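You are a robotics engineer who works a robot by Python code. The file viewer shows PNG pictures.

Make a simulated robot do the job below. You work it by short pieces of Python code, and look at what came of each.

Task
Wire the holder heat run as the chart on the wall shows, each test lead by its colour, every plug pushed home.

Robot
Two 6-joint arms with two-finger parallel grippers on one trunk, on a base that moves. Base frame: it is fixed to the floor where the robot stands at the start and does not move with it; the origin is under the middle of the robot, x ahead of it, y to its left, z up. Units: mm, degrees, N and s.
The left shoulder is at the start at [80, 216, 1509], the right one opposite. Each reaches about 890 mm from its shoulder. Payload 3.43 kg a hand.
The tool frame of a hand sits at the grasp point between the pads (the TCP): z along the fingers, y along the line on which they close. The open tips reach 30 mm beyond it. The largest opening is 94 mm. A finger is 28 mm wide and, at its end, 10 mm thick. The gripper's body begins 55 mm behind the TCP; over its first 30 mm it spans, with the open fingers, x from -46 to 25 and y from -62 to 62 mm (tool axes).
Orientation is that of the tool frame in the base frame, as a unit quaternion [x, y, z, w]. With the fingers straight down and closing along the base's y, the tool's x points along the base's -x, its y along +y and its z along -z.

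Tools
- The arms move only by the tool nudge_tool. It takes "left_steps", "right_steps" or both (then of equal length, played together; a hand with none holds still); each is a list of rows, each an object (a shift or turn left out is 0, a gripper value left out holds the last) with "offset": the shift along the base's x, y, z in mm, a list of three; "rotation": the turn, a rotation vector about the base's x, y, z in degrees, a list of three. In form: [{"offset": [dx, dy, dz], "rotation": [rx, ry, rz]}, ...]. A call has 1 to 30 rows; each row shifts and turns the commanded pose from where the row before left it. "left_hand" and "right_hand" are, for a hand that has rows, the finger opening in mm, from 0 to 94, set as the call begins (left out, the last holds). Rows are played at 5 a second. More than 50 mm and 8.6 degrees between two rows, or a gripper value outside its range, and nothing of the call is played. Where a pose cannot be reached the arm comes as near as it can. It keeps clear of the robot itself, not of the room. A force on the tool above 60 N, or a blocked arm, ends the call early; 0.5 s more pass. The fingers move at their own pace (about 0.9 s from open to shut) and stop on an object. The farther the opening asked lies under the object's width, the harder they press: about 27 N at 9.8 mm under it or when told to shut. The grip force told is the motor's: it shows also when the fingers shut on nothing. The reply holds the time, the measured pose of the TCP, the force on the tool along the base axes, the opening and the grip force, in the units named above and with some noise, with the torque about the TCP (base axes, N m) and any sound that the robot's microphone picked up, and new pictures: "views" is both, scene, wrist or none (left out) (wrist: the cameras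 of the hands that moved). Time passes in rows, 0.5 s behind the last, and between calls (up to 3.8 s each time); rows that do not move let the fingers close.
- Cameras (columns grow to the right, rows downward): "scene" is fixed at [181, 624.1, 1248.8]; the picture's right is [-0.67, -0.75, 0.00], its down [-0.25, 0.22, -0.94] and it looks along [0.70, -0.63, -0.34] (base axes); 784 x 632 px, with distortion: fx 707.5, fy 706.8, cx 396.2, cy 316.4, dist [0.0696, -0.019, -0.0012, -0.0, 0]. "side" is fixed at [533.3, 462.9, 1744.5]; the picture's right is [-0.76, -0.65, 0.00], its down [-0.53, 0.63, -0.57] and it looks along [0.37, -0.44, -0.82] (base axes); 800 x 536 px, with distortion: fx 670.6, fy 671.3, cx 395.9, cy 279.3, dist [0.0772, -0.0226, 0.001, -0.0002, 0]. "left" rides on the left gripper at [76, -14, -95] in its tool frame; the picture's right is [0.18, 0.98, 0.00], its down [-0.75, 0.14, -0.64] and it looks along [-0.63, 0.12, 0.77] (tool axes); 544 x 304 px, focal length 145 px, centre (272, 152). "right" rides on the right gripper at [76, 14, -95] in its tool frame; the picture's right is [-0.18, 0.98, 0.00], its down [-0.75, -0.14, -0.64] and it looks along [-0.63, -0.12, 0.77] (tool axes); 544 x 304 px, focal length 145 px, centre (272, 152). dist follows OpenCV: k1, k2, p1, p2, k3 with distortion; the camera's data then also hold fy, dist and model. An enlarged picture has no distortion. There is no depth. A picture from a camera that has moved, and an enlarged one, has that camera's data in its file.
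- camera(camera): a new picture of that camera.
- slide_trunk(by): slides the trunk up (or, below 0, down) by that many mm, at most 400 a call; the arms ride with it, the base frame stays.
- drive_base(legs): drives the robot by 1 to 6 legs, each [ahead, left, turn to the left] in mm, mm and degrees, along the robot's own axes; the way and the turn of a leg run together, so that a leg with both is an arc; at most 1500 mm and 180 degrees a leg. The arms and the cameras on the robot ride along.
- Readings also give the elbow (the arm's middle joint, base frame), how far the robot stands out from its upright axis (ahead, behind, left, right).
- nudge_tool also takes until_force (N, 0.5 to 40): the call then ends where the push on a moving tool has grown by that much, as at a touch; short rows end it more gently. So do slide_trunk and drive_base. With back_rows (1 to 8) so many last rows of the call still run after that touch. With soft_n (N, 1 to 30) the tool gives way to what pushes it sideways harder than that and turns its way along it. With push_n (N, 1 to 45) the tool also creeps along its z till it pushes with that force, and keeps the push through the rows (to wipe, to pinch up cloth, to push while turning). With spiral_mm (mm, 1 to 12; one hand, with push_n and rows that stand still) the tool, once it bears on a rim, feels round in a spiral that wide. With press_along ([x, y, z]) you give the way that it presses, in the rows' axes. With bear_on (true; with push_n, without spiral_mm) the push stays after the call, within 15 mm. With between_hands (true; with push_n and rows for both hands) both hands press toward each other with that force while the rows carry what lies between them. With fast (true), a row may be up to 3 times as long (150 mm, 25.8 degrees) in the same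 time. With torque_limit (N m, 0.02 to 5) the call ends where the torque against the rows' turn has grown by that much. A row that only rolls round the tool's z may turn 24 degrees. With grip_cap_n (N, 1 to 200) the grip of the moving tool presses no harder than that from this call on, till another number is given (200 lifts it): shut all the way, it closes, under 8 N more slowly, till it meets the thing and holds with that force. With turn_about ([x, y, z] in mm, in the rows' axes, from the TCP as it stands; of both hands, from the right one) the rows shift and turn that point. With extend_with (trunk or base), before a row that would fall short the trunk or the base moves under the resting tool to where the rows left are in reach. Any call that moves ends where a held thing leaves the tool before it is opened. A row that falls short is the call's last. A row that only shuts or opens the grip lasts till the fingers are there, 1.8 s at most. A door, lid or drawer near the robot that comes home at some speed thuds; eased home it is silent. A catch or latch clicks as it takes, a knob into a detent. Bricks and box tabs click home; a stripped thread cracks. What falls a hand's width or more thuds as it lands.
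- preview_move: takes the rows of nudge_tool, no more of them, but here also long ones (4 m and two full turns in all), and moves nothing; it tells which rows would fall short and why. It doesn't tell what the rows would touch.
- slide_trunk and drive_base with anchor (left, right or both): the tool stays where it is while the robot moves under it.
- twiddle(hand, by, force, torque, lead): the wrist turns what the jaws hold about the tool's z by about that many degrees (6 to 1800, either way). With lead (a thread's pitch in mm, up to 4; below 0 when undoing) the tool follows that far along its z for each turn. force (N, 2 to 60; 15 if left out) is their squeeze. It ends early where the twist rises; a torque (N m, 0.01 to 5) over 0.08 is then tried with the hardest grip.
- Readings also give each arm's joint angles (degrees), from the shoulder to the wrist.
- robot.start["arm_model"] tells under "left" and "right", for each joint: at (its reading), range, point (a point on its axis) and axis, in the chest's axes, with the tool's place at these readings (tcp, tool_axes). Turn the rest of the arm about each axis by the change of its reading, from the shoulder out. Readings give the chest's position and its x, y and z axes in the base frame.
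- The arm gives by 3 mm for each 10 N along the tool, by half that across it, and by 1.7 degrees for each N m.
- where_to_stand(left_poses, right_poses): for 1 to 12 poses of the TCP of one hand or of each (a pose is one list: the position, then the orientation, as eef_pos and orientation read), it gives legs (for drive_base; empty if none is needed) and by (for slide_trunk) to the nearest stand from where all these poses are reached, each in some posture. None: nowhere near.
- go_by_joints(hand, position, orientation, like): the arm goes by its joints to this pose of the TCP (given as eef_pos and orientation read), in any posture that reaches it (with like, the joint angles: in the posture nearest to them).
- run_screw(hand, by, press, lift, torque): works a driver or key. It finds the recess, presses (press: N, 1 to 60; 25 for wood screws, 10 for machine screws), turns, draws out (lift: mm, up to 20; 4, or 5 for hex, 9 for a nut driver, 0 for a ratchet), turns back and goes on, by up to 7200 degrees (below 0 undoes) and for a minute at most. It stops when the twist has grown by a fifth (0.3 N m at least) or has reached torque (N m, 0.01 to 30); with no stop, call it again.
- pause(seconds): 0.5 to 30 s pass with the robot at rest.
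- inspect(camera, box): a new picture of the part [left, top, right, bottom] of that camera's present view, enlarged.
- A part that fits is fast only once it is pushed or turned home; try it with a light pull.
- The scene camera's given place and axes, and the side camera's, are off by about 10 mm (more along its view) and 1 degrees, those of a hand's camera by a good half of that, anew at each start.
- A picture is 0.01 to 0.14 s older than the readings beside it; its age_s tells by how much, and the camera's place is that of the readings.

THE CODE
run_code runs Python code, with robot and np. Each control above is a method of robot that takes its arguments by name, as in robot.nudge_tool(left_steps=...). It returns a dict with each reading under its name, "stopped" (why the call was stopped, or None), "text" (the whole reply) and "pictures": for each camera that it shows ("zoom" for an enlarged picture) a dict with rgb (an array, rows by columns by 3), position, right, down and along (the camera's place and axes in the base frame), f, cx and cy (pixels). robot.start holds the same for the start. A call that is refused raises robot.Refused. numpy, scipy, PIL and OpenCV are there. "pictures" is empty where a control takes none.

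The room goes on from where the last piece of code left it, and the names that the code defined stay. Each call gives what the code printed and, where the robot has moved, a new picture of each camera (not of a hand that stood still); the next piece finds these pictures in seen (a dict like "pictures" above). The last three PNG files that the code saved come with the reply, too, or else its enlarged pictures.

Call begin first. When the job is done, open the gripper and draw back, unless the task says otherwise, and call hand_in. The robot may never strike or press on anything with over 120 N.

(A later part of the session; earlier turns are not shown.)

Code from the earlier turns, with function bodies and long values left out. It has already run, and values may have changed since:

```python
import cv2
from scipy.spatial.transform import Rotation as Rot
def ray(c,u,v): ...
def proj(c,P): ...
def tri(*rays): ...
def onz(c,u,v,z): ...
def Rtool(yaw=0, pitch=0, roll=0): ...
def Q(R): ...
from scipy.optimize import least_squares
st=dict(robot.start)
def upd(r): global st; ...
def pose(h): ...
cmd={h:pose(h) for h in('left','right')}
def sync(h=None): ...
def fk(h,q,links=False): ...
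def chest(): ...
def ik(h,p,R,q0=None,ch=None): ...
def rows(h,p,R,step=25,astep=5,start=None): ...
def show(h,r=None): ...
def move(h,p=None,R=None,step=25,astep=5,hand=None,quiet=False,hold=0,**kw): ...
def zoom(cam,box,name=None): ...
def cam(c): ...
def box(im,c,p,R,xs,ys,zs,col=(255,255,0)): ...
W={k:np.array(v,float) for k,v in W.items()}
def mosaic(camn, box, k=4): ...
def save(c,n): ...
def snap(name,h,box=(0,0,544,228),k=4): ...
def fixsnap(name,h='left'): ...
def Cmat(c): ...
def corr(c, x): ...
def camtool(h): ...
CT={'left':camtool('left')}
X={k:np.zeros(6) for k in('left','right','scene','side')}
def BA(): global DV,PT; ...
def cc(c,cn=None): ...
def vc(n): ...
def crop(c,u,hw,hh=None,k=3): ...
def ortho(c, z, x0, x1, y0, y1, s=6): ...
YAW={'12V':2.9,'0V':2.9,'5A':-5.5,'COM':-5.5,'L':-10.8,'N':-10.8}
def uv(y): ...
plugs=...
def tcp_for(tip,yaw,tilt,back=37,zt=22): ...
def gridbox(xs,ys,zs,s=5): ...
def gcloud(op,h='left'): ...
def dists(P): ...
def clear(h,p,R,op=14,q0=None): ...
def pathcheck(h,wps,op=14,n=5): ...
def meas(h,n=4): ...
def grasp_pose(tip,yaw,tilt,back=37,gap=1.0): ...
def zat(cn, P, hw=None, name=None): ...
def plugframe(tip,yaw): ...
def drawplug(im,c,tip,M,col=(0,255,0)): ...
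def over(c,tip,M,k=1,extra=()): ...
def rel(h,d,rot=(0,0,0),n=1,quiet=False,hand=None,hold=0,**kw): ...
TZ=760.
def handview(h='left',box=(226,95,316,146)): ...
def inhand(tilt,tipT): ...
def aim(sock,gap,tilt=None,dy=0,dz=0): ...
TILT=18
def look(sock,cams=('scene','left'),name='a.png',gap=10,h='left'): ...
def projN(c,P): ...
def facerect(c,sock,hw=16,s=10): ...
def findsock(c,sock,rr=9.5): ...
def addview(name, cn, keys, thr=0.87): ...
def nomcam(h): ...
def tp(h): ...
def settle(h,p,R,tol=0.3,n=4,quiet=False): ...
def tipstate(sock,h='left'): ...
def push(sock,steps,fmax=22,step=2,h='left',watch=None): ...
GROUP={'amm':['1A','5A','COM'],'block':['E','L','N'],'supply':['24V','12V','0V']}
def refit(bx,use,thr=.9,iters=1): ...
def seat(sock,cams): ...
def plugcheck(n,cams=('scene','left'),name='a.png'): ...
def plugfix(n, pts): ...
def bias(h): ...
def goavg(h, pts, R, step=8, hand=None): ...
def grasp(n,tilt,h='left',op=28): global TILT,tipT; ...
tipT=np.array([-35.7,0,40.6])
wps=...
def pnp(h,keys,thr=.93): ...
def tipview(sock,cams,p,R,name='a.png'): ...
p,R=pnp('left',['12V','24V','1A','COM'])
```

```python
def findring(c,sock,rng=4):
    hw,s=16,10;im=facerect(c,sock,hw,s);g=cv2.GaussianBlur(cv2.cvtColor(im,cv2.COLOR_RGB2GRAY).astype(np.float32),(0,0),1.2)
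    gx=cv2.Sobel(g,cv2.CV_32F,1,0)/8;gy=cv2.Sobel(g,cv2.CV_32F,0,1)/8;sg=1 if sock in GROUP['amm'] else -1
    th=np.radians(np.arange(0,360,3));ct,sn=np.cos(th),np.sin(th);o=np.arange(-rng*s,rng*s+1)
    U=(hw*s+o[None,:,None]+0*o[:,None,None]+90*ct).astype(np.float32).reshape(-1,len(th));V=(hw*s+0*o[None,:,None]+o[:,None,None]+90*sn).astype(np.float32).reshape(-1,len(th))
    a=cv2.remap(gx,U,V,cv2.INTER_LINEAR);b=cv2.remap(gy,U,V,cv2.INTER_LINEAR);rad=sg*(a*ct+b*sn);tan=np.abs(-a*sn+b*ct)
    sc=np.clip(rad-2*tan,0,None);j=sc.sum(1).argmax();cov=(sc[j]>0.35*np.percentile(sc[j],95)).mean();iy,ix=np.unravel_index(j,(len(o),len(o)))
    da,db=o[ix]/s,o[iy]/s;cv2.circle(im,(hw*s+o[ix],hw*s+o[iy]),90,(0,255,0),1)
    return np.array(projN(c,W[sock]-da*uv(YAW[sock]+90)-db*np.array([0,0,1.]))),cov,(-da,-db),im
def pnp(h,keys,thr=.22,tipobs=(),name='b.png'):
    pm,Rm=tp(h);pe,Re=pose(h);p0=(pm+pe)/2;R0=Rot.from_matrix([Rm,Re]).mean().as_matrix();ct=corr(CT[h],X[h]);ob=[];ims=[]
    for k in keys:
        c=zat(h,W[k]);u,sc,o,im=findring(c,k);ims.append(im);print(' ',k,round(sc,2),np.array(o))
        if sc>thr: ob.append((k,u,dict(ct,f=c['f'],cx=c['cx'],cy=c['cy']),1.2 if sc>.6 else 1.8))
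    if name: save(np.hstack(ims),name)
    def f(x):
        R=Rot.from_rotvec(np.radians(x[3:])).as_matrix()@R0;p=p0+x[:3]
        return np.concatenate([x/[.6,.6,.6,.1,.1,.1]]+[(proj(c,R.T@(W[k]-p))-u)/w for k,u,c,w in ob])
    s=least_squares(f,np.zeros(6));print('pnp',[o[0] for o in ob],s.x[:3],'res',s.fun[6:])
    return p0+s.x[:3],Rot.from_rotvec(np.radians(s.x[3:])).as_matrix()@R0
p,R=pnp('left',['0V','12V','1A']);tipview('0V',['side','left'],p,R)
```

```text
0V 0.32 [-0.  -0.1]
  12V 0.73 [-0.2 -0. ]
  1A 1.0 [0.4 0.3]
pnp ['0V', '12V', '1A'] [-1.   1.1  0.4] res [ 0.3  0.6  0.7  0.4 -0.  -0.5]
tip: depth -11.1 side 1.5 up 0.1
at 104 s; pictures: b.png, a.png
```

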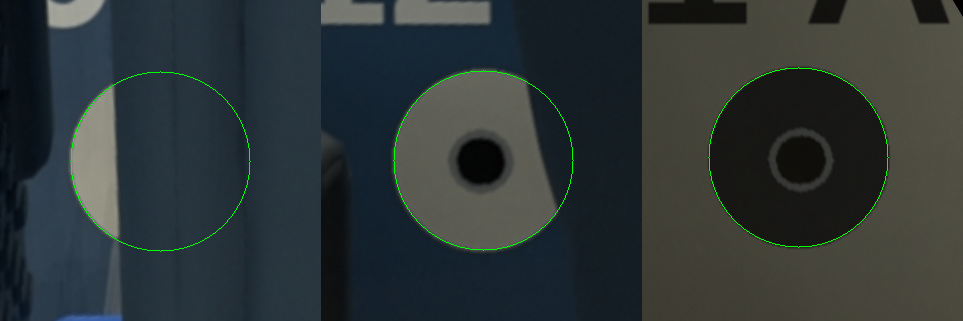

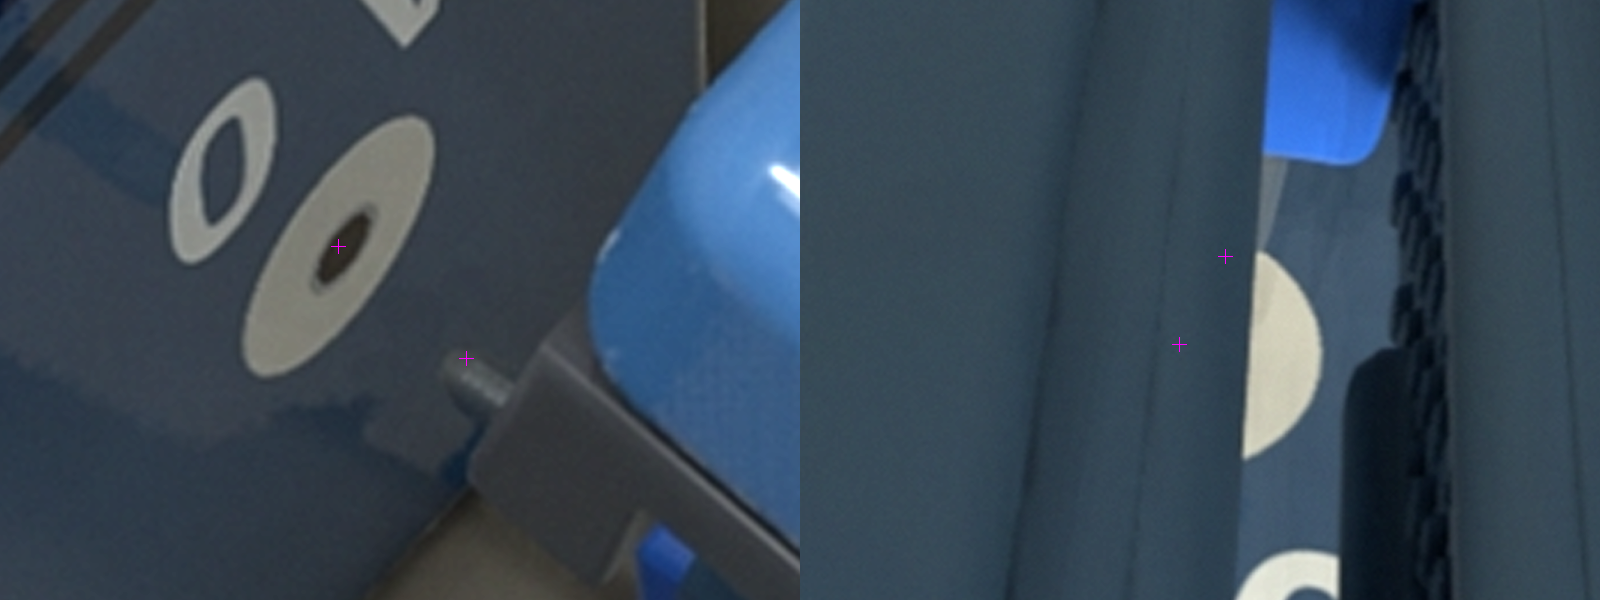

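```python
a=uv(YAW['0V']);b=uv(YAW['0V']+90)
rel('left',a*6-b*1.8+[0,0,.2],n=4,hold=1,quiet=True)
p,R=pnp('left',['0V','12V','1A'],name=None);tipview('0V',['side','left'],p,R)
d=p+R@tipT-W['0V'];lat=d-a*(d@a);print(lat)
if np.linalg.norm(lat)<1.2:
    rel('left',-lat*.7,quiet=True)
    for i in range(3):
        r=rel('left',a*3,n=3,until_force=6,quiet=True,hold=2);tipstate('0V')
        if r['stopped']: break
```

```text
0V 0.38 [-1.8 -0.2]
  12V 1.0 [-2.  -0.1]
  1A 1.0 [-1.1  0.5]
pnp ['0V', '12V', '1A'] [-1.1  2.  -0.1] res [ 0.4  0.6  0.9  0.2  0.2 -0.4]
tip: depth -6.2 side -0.0 up 0.4
[ 0.  -0.   0.4]
tip depth -1.9 side -0.4 up 0.9 | F along 0.3 side -0.4 up -0.1 | open 11.0
tip depth -0.5 side -2.1 up -0.3 | F along -0.6 side -0.3 up -0.1 | open 11.0
left t 109.6 p [908.4  32.7 832.6] z [ 31.    1.2 -95.1] F [-0.5, -0.7, 1.1] T [-0.02, -0.02, -0.02] open 11.0 grip 27.0 q [-20.9, 27.7, 0.0, 53.1, -7.9, -64.4, 26.8] STOP stopped in row 4 (left hand): the force on the tool changed by as much as was asked; the commanded pose now lies on the row's line, as far along as the tool got
    ["left joints allow a turn about the tool's z of: [200.0, -140.0]", "stopped in row 4 (left hand): the force on the tool changed by as much as was asked; the commanded pose now lies on the row's line, as far along as the tool got"]
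tip depth 1.7 side -1.8 up 0.3 | F along -0.5 side -0.7 up 1.1 | open 11.0
at 110 s; pictures: scene, left, side, a.png
```

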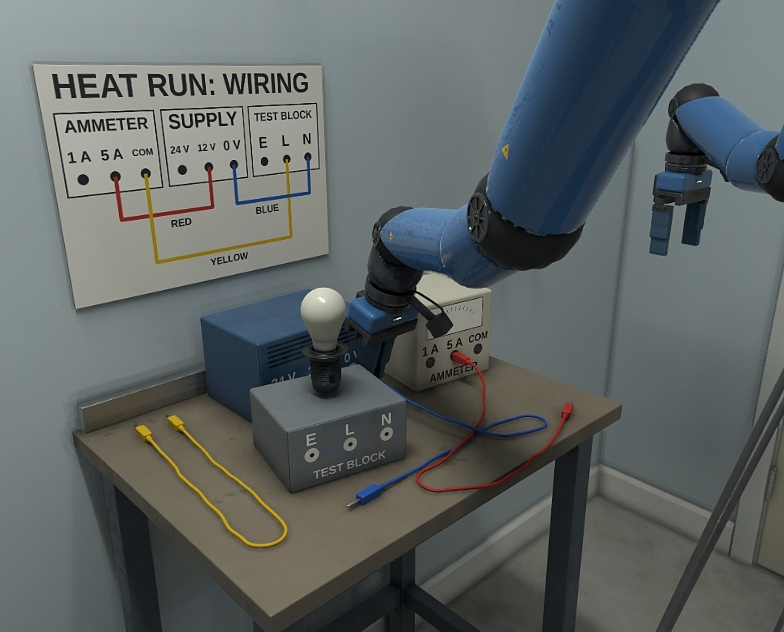

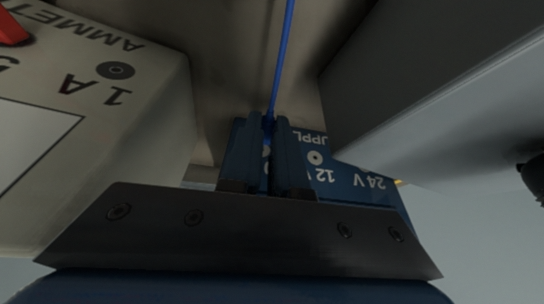

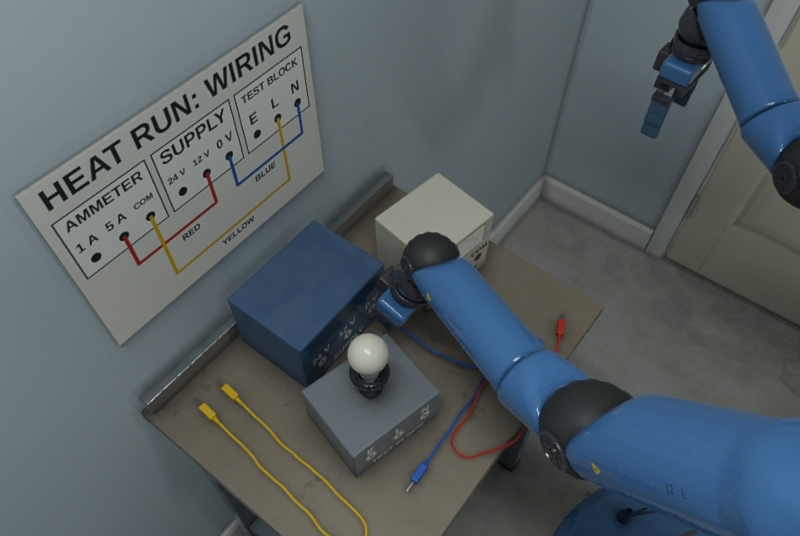

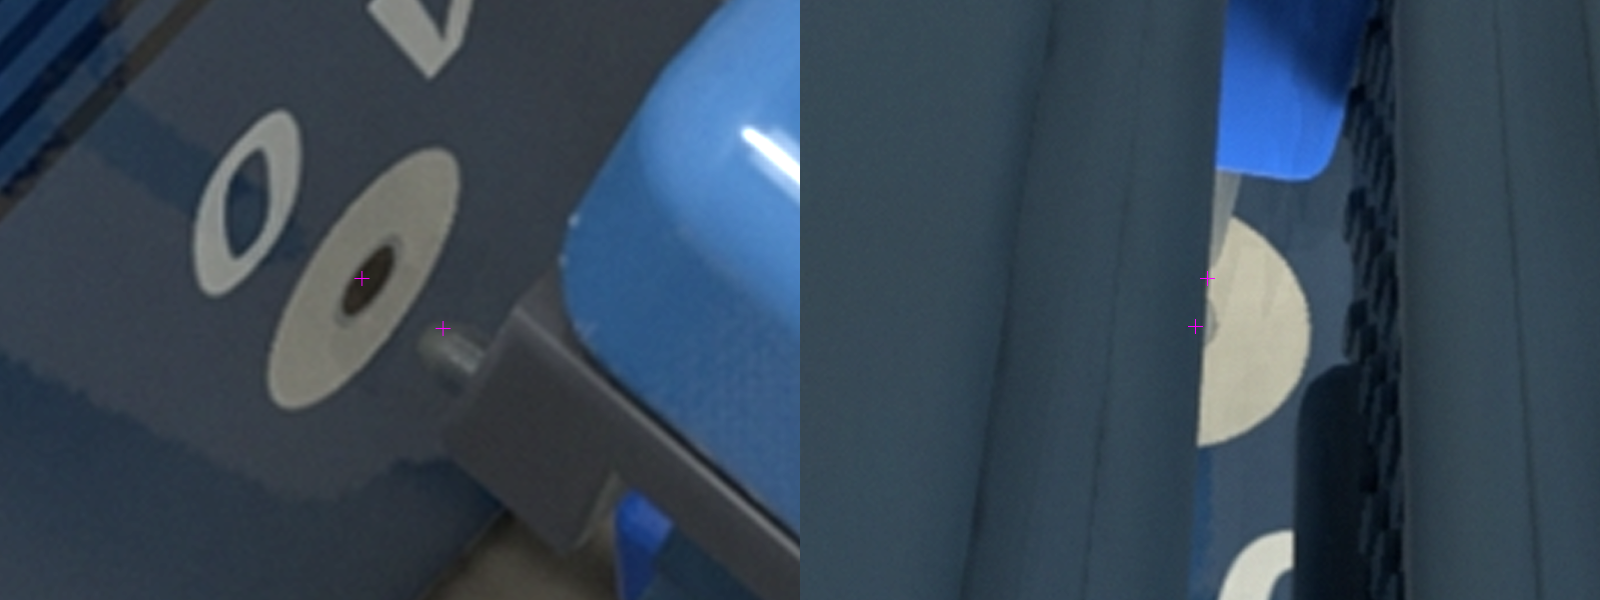

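```python
p,R=pnp('left',['0V','12V'],name=None);tipview('0V',['side','left'],p,R)
push('0V',3,fmax=8,step=1.2)
p,R=pnp('left',['0V','12V'],name=None);tipview('0V',['side','left'],p,R,name='b.png')
```

```text
0V 0.34 [-1.8  0.2]
  12V 1.0 [-2.3  0.3]
pnp ['0V', '12V'] [-0.7  1.4 -0. ] res [ 0.2 -0.   0.8 -0.1]
tip: depth 1.0 side -0.1 up 0.6
tip depth 2.2 side -0.8 up 1.3 | F along -3.5 side 0.5 up 1.9 | open 11.0
tip depth 3.1 side -1.9 up 1.2 | F along -0.3 side -1.0 up 1.8 | open 11.0
tip depth 5.3 side -1.4 up 0.6 | F along -1.4 side -1.3 up 0.8 | open 11.0
  0V 0.31 [-1.3 -0. ]
  12V 1.0 [-1.9  0.1]
pnp ['0V', '12V'] [-1.1  1.4 -0.2] res [-0.2 -0.1  1.1 -0.2]
tip: depth 4.8 side -0.1 up 0.9
at 113 s; pictures: scene, left, side, a.png, b.png
```

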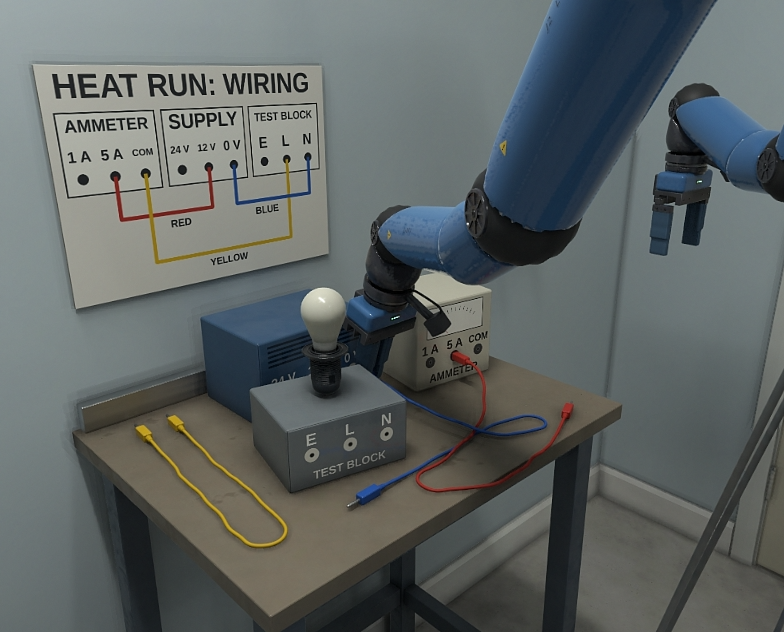

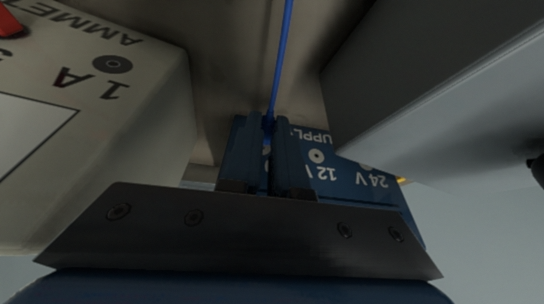

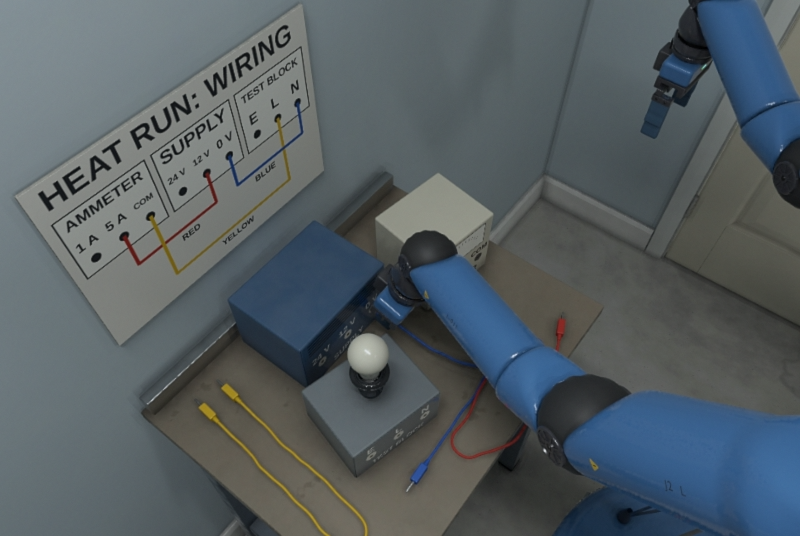

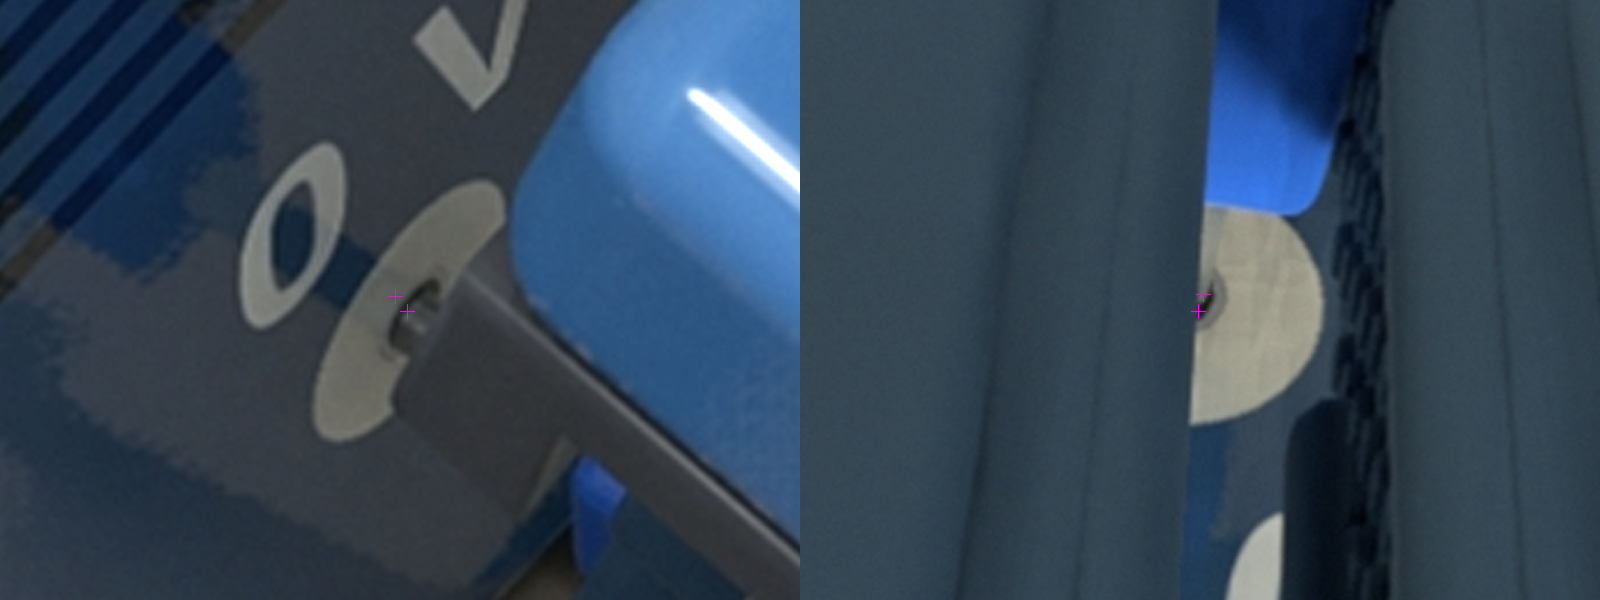

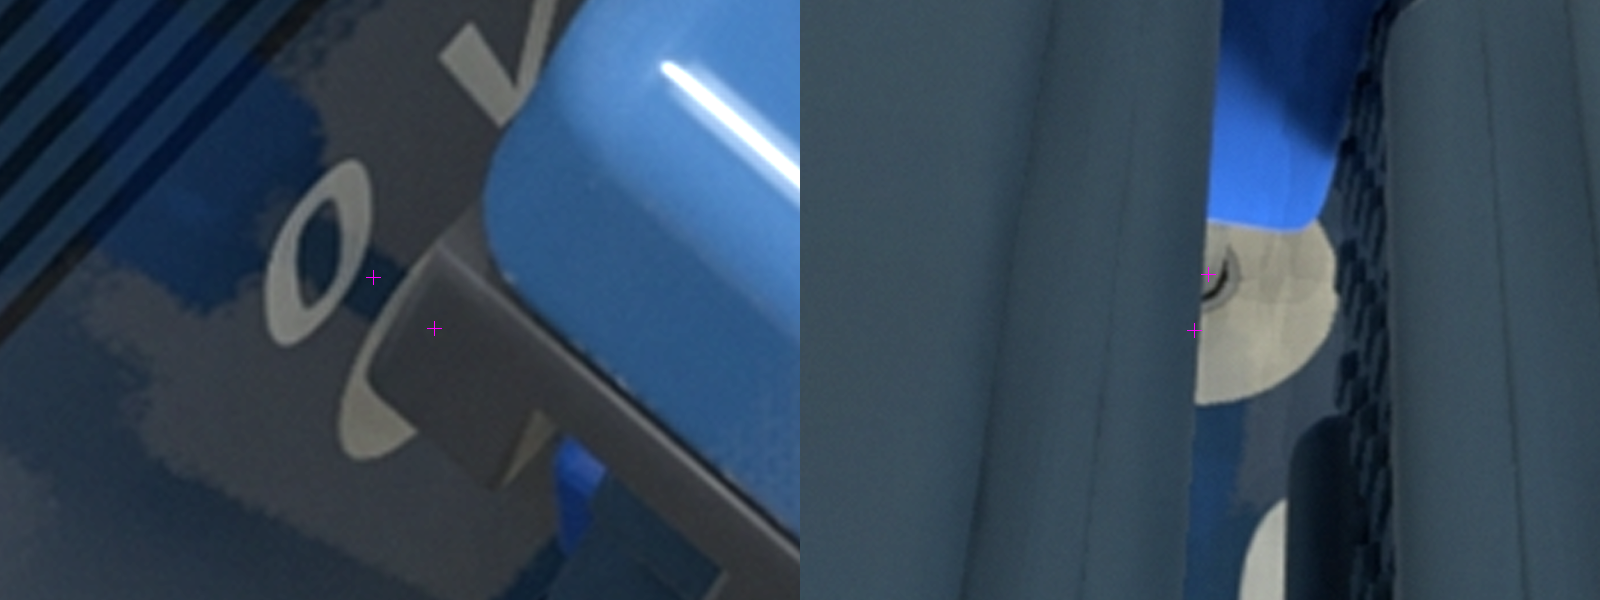

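```python
push('0V',14,fmax=21,step=1.7,watch=('side','24V'))
p,R=pnp('left',['0V','12V'],name=None);tipview('0V',['left'],p,R,name='b.png')
```

```text
tip depth 5.9 side -1.3 up 0.4 | F along -3.6 side -1.2 up 1.2 | open 11.0
     box seen off by [-0. -0.] 0.99
tip depth 6.7 side -1.1 up 1.4 | F along -3.2 side -1.9 up 0.3 | open 11.0
     box seen off by [-0. -0.] 0.99
tip depth 8.1 side -1.7 up 1.7 | F along -2.5 side 0.4 up 2.4 | open 11.0
     box seen off by [-0. -0.] 0.99
tip depth 10.6 side -2.2 up 2.1 | F along -3.3 side 1.0 up 2.1 | open 11.0
     box seen off by [-0. -0.] 0.99
tip depth 11.0 side -1.2 up 1.5 | F along -3.9 side 1.1 up 2.1 | open 11.0
     box seen off by [-0. -0.] 0.99
tip depth 12.9 side -2.5 up 2.1 | F along -6.0 side 1.0 up 1.1 | open 11.0
     box seen off by [-0. -0.] 0.98
tip depth 12.4 side -2.2 up 1.8 | F along -6.8 side 1.1 up 2.4 | open 11.0
     box seen off by [-0. -0.] 0.98
tip depth 11.4 side -1.6 up 1.1 | F along -9.9 side 1.5 up 2.3 | open 11.0
     box seen off by [-0. -0.] 0.98
tip depth 15.3 side -1.1 up 1.3 | F along -7.7 side -0.5 up 1.2 | open 11.0
     box seen off by [-0. -0.] 0.98
tip depth 15.0 side -1.5 up 2.2 | F along -9.0 side -1.9 up 1.1 | open 11.0
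     box seen off by [-0. -0.] 0.98
tip depth 17.1 side -0.5 up 0.4 | F along -10.8 side -0.3 up 1.5 | open 11.0
     box seen off by [-0. -0.] 0.98
tip depth 17.5 side -1.5 up 0.8 | F along -14.6 side -0.2 up 2.0 | open 11.0
     box seen off by [-0. -0.] 0.98
tip depth 18.4 side -0.9 up 1.0 | F along -15.2 side 0.0 up 2.5 | open 11.0
     box seen off by [-0. -0.] 0.98
tip depth 17.2 side -0.9 up 0.7 | F along -18.9 side -0.3 up 1.3 | open 11.0
     box seen off by [-0. -0.] 0.98
  0V 0.16 [-0.7 -0.2]
  12V 1.0 [-0.8 -0.3]
pnp ['12V'] [-0.7  0.9 -0.1] res [ 0.6 -0.2]
tip: depth 17.0 side -0.4 up 1.2
at 128 s; pictures: scene, left, side, b.png
```

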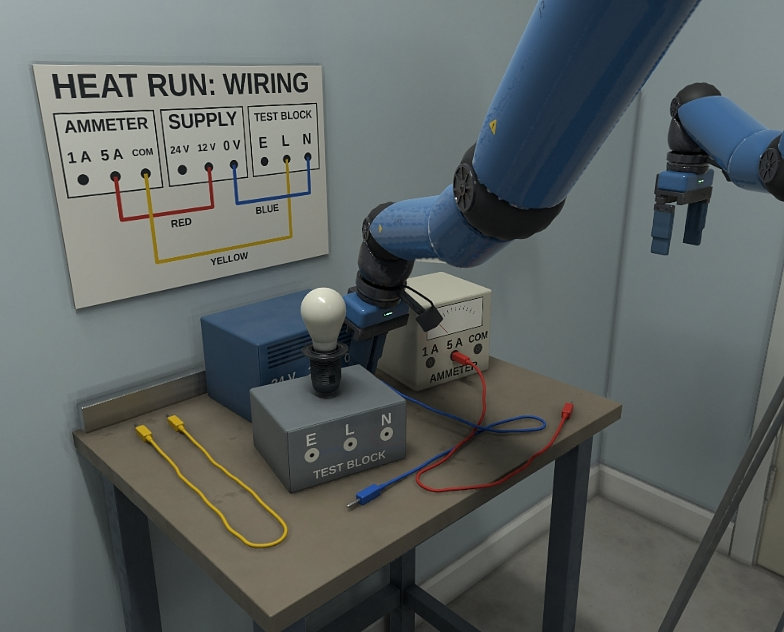

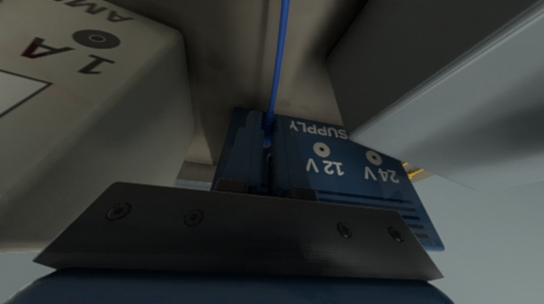

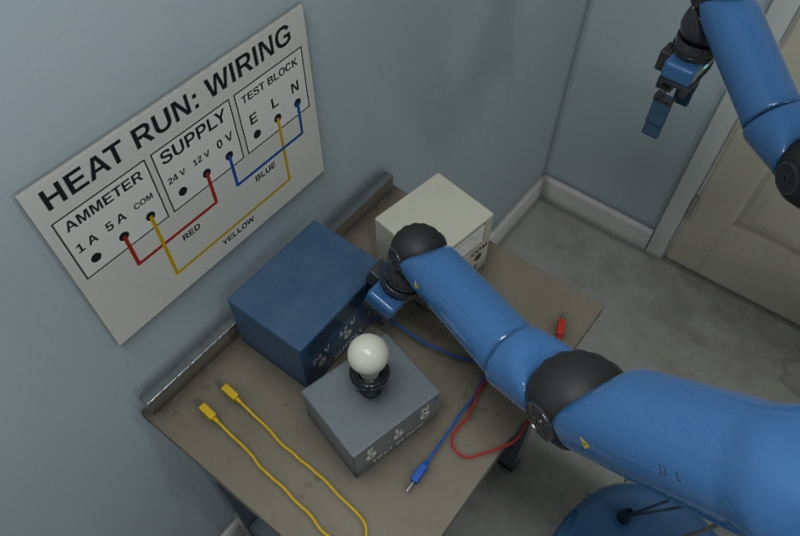

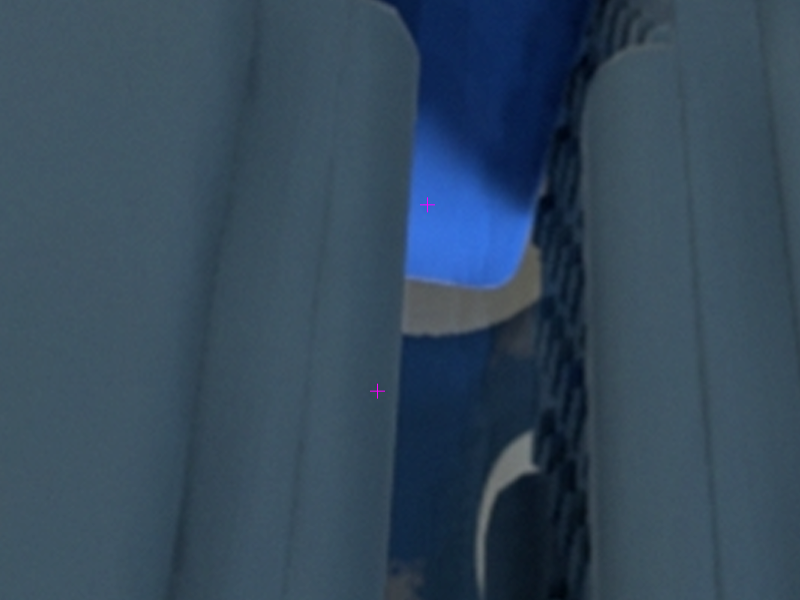

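```python
push('0V',2,fmax=21,step=1.3,watch=('side','24V'))
p,R=pnp('left',['12V','24V'],name=None);tipview('0V',['left'],p,R,name='b.png')
def release(sock,h='left',up=45,back=14):
    a=uv(YAW[sock])
    for i in range(4):
        f=-(np.array(st[h+'_force'])@a)
        if f<4: break
        rel(h,-a*min(4,f*.3),n=3,hold=2,quiet=True);tipstate(sock,h)
    rel(h,[0,0,0],hand=24,hold=3);rel(h,-a*back+[0,0,up],n=6)
    cmd[h]=((tp(h)[0]+pose(h)[0])/2,cmd[h][1])
release('0V');save(seat('0V',['side','left']),'a.png')
```

```text
tip depth 17.3 side -0.9 up 0.7 | F along -22.3 side -0.8 up 4.0 | open 11.0
     box seen off by [-0. -0.] 0.98
  12V 1.0 [-0.9 -0.1]
  24V 1.0 [-1.4 -0.7]
pnp ['12V', '24V'] [-1.2  0.8  0.3] res [-0.2 -1.1  0.9  1. ]
tip: depth 16.5 side -0.5 up 1.6
tip depth 17.2 side -0.9 up 0.7 | F along -15.1 side 0.8 up -1.2 | open 11.0
tip depth 17.6 side -1.8 up 0.4 | F along -7.1 side -0.3 up -1.9 | open 11.0
tip depth 18.0 side -1.9 up 1.4 | F along -3.6 side -0.5 up -1.6 | open 11.0
left t 134.3 p [925.4  32.9 833.9] z [ 29.8   1.4 -95.4] F [0.8, -0.4, -0.6] T [-0.01, 0.0, -0.02] open 24.0 grip 0.1 q [-20.2, 31.9, 0.0, 46.3, -7.8, -62.3, 26.3] 
    ["left joints allow a turn about the tool's z of: [190.0, -140.0]"]
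left t 136.0 p [911.   32.3 879.5] z [ 29.8   1.4 -95.4] F [-0.7, -0.3, 0.2] T [-0.02, 0.0, -0.03] open 24.0 grip 0.2 q [-20.7, 26.7, 0.0, 63.5, -7.3, -74.3, 25.2] 
    ["left joints allow a turn about the tool's z of: [190.0, -140.0]"]
at 136 s; pictures: scene, left, side, b.png, a.png
```

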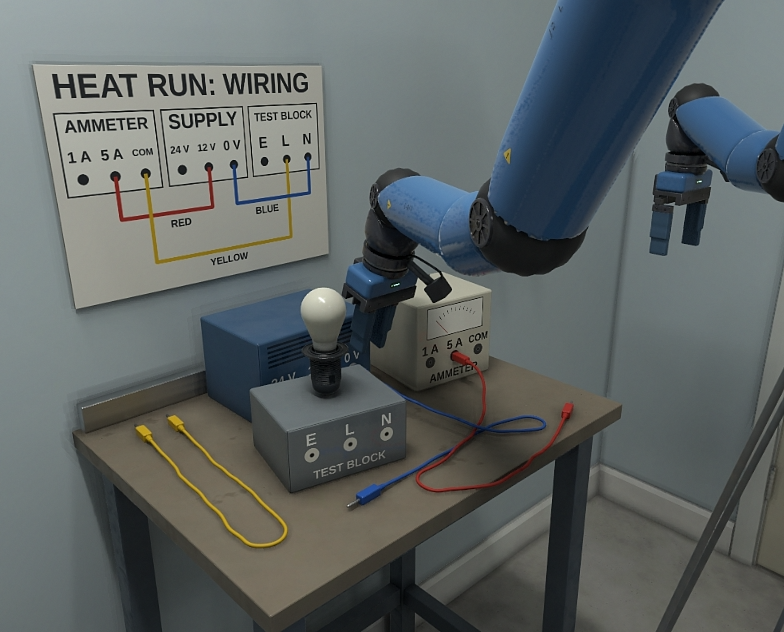

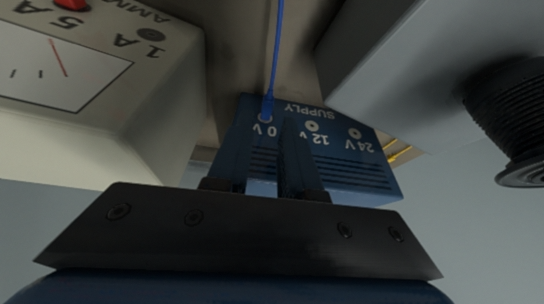

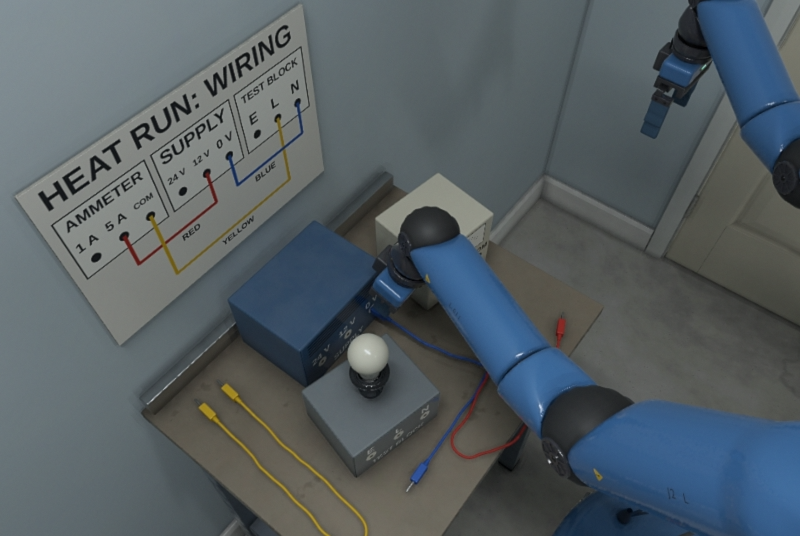

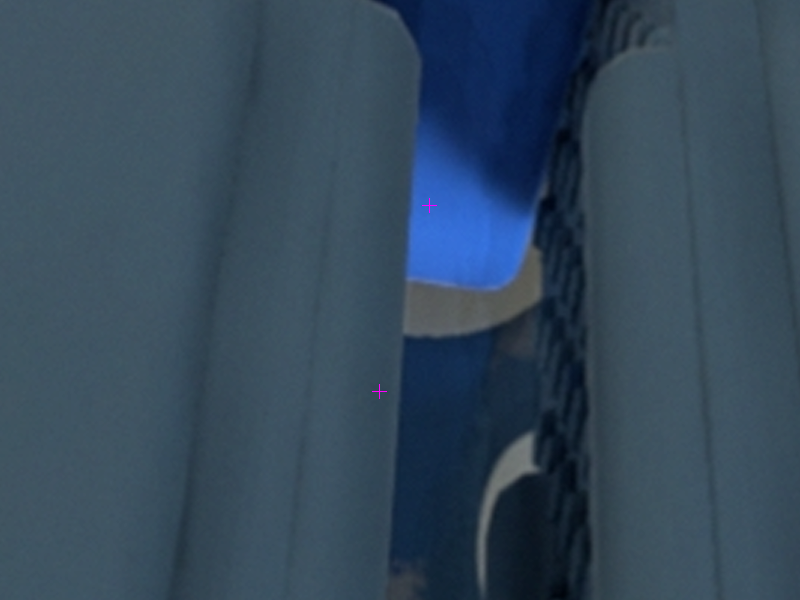

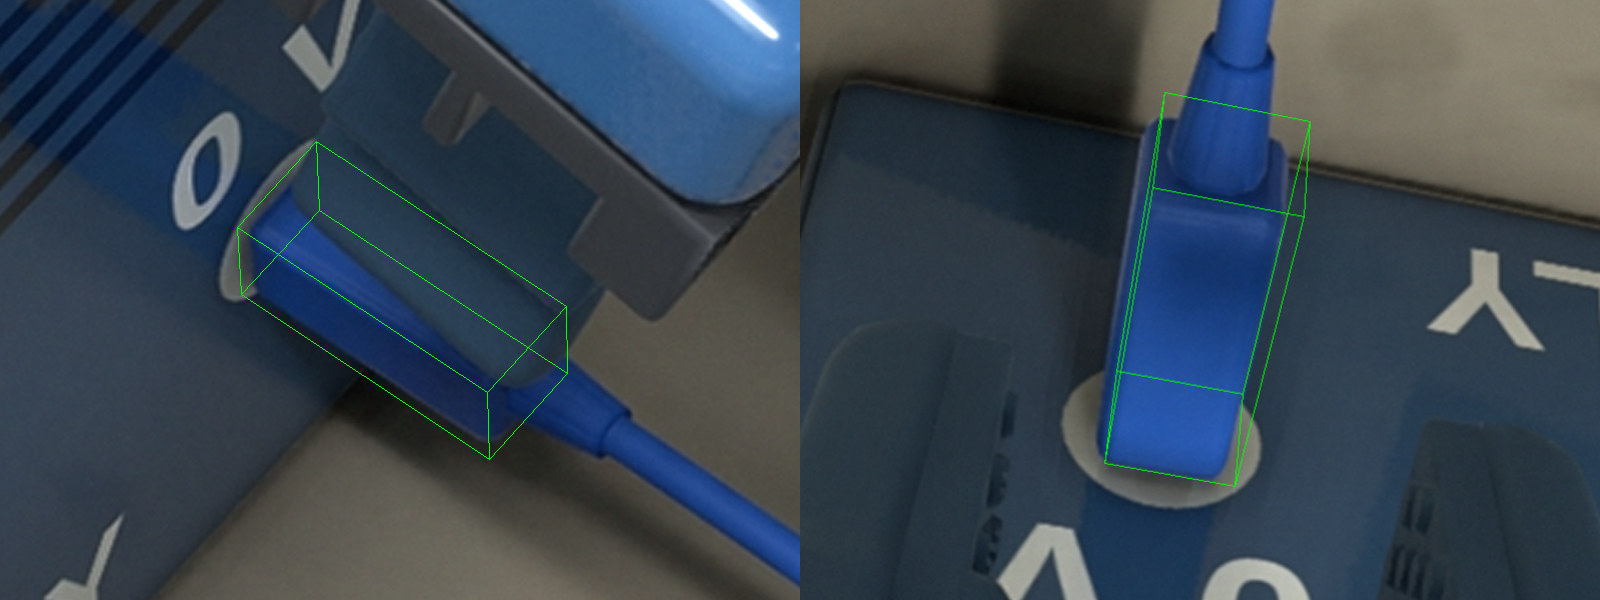

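```python
plugcheck('b1',cams=('scene','side'))
tip,yw=plugs['b1']
for tilt in(8,12,18):
    for off in(0,16):
        pg,Rg=grasp_pose(tip+uv(yw+90)*off,yw,tilt);print(tilt,off,clear('left',pg,Rg,24+2*off))
```

```text
8 0 {'fing': ('table', 0.9), 'fing2': ('block', 18.2), 'body': ('block', 0.2), 'cam': ('block', 11.9), 'arm': ('bulb', 22), 'ik': 0.0, 'q5': -88}
8 16 {'fing': ('table', 0.9), 'fing2': ('block', 18.2), 'body': ('block', 10.2), 'cam': ('block', 15.6), 'arm': ('bulb', 38), 'ik': 0.0, 'q5': -88}
12 0 {'fing': ('table', 0.9), 'fing2': ('block', 16.6), 'body': ('block', -1.5), 'cam': ('block', 7.2), 'arm': ('bulb', 23), 'ik': 0.0, 'q5': -89}
12 16 {'fing': ('table', 0.9), 'fing2': ('block', 16.6), 'body': ('block', 8.6), 'cam': ('block', 12.8), 'arm': ('bulb', 39), 'ik': 0.0, 'q5': -89}
18 0 {'fing': ('table', 0.8), 'fing2': ('block', 14.3), 'body': ('block', -4.9), 'cam': ('block', 2.7), 'arm': ('bulb', 28), 'ik': 0.0, 'q5': -90}
18 16 {'fing': ('table', 0.8), 'fing2': ('block', 14.3), 'body': ('block', 6.4), 'cam': ('block', 10.6), 'arm': ('bulb', 43), 'ik': 0.0, 'q5': -91}
at 136 s; pictures: a.png
```

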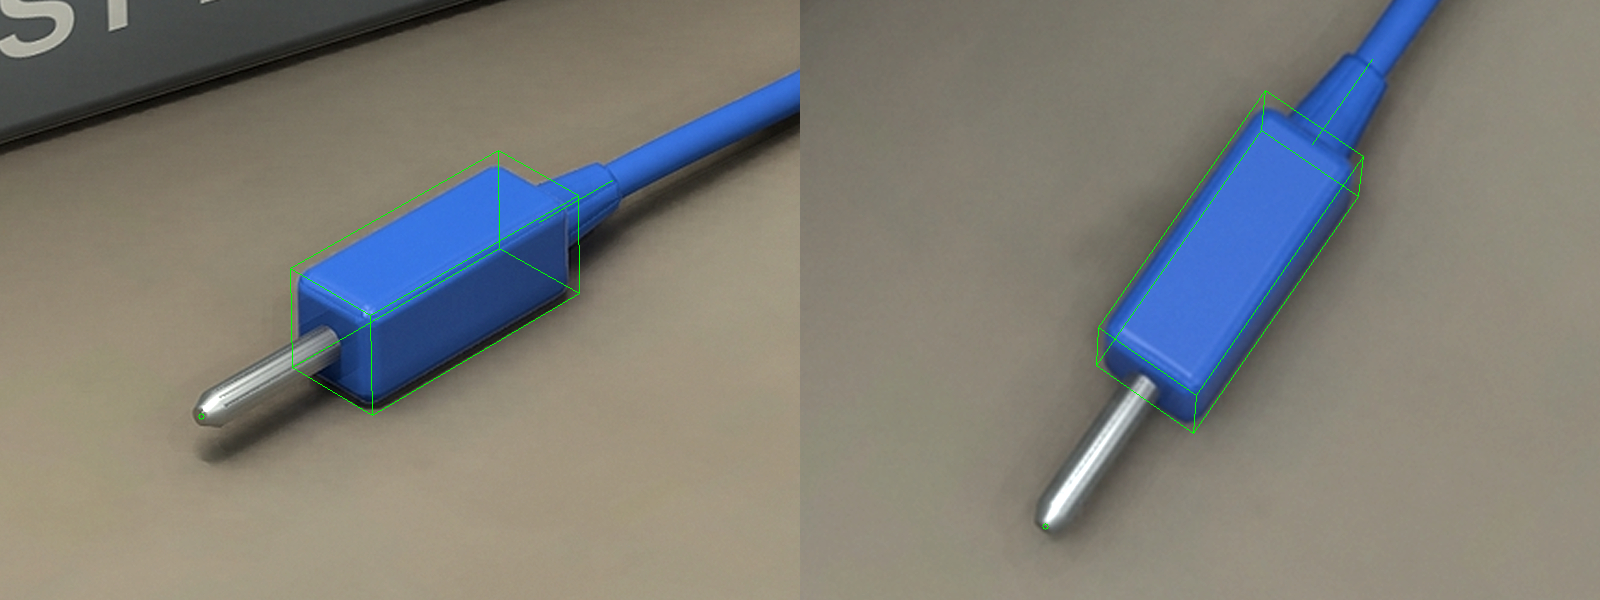

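```python
b1=plugs['b1'];plugs['b1s']=(b1[0]+uv(b1[1]+90)*18,b1[1])
pg,Rg=grasp_pose(*plugs['b1s'],10)
wps=[([830,20,905],Rtool(3,15)),([715,70,910],Rtool(55,12)),(pg+[-5,-10,70],Rg),(pg+[0,0,30],Rg)];pathcheck('left',wps[:2],24);
for w in wps[:2]: move('left',*w,quiet=True)
pathcheck('left',wps[2:]+[(pg,Rg)],58)
for w in wps[2:]: move('left',*w,hand=58,step=15)
print(bias('left'))
```

```text
[830  20 905] {'fing': ('block', 22.2), 'fing2': ('block', 22.2), 'body': ('amm', 46.7), 'cam': ('amm', 93.1), 'arm': ('bulb', 79), 'ik': 0, 'q5': -88}
[715  70 910] {'fing': ('block', 41.5), 'fing2': ('block', 41.5), 'body': ('bulb', 58.0), 'cam': ('block', 145.8), 'arm': ('bulb', 121), 'ik': 0, 'q5': -105}
[705.  166.3 862.9] {'fing': ('block', 21.4), 'fing2': ('block', 21.4), 'body': ('bulb', 54.7), 'cam': ('block', 82.0), 'arm': ('bulb', 74), 'ik': 0, 'q5': -104}
[710.  176.3 822.9] {'fing': ('block', 19.8), 'fing2': ('block', 19.8), 'body': ('block', 31.5), 'cam': ('block', 40.9), 'arm': ('bulb', 48), 'ik': 0, 'q5': -100}
[710.  176.3 792.9] {'fing': ('table', 0.9), 'fing2': ('block', 18.3), 'body': ('block', 11.3), 'cam': ('block', 15.2), 'arm': ('bulb', 40), 'ik': 0, 'q5': -93}
left t 142.1 p [705.1 165.2 863.9] z [ -1.8  16.4 -98.6] F [-0.2, 0.6, -0.9] T [0.0, 0.0, 0.02] open 58.0 grip 0.0 q [-13.4, -1.5, 0.0, 100.1, -9.2, -101.7, 107.4] 
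    ["left joints allow a turn about the tool's z of: [280.0, -60.0]"]
left t 143.1 p [711.4 175.1 822.6] z [ -1.6  16.6 -98.6] F [0.1, 0.0, -0.1] T [-0.02, 0.02, -0.02] open 58.0 grip 0.0 q [-11.7, -0.6, 0.0, 91.6, -9.2, -93.9, 106.8] 
    ["left joints allow a turn about the tool's z of: [280.0, -60.0]"]
[ 1.1 -0.7 -0.8]
at 143 s; pictures: scene, left, side
```

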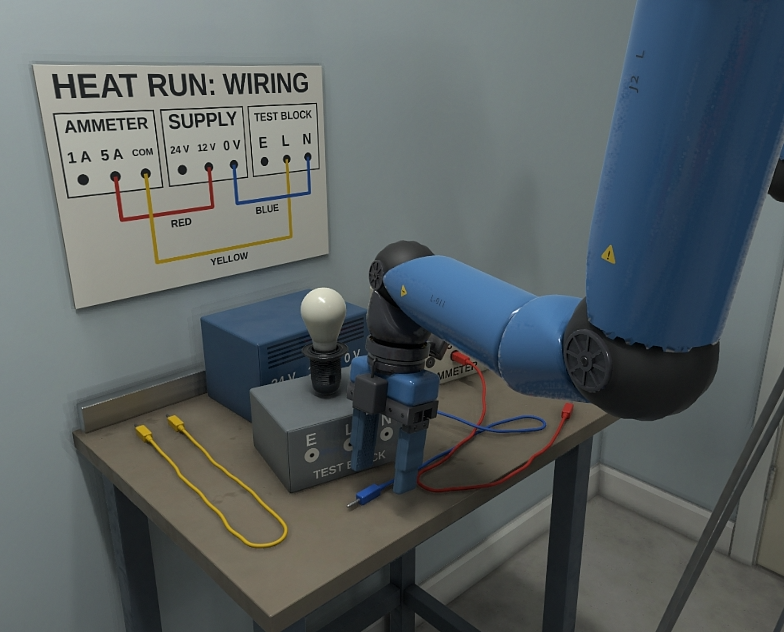

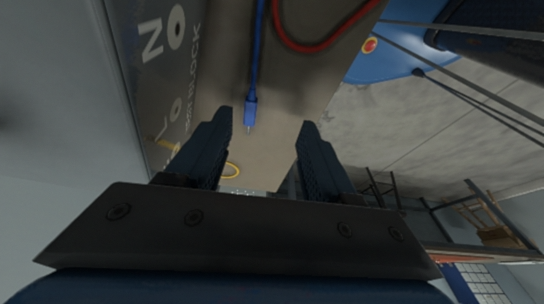

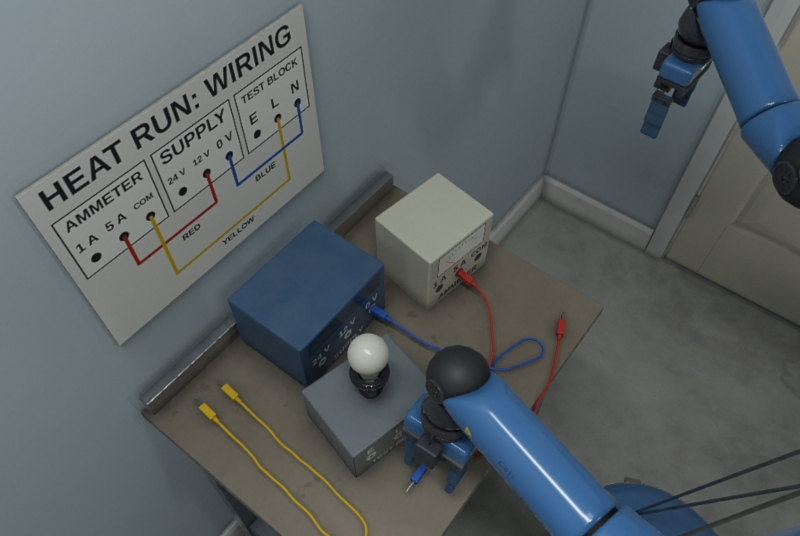

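```python
def godown(n,tilt,h='left',op=28):
    global TILT
    pg,Rg=grasp_pose(*plugs[n],tilt);TILT=tilt
    goavg(h,[pg+[0,0,z] for z in(26,22,18)],Rg,hand=op)
    move(h,pg+[0,0,5],Rg,step=4,quiet=True,until_force=4)
    r=rel(h,[0,0,-10],n=10,until_force=2.5,quiet=True)
    p=(tp(h)[0]+pose(h)[0])/2;print('touch at',p,'planned',pg,'corner z',(p+Rg@[13.5,0,30])[2].round(1))
    assert r['stopped'] and abs((p+Rg@[13.5,0,30])[2]-TZ)<2.5
    rel(h,[0,0,.8],quiet=True);p=(p+[0,0,.8]+tp(h)[0]+pose(h)[0])/3;p[2]=pg[2]-.2;cmd[h]=(p,Rg)
godown('b1s',10,op=58)
for o in(48,38,28,18): rel('left',[0,0,0],hand=o,hold=1,quiet=True)
plugcheck('b1s',cams=('scene','left'))
```

```text
bias [ 1.1 -1.2 -0.1] sd [0.1 0.4 0.7] rot [-0.4  0.  -0.3]
left t 148.9 p [711.5 175.8 793.4] z [ -1.5  17.3 -98.5] F [-0.3, 1.4, 0.1] T [-0.01, 0.04, 0.02] open 58.0 grip 0.5 q [-11.9, -0.1, 0.0, 85.6, -9.6, -88.4, 108.3] STOP stopped in row 9 (left hand): the force on the tool changed by as much as was asked; the commanded pose now lies on the row's line, as far along as the tool got
    ["left joints allow a turn about the tool's z of: [280.0, -60.0]", "stopped in row 9 (left hand): the force on the tool changed by as much as was asked; the commanded pose now lies on the row's line, as far along as the tool got"]
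touch at [710.5 176.2 792.7] planned [710.  176.3 792.9] corner z 760.8
at 153 s; pictures: scene, left, side, a.png
```

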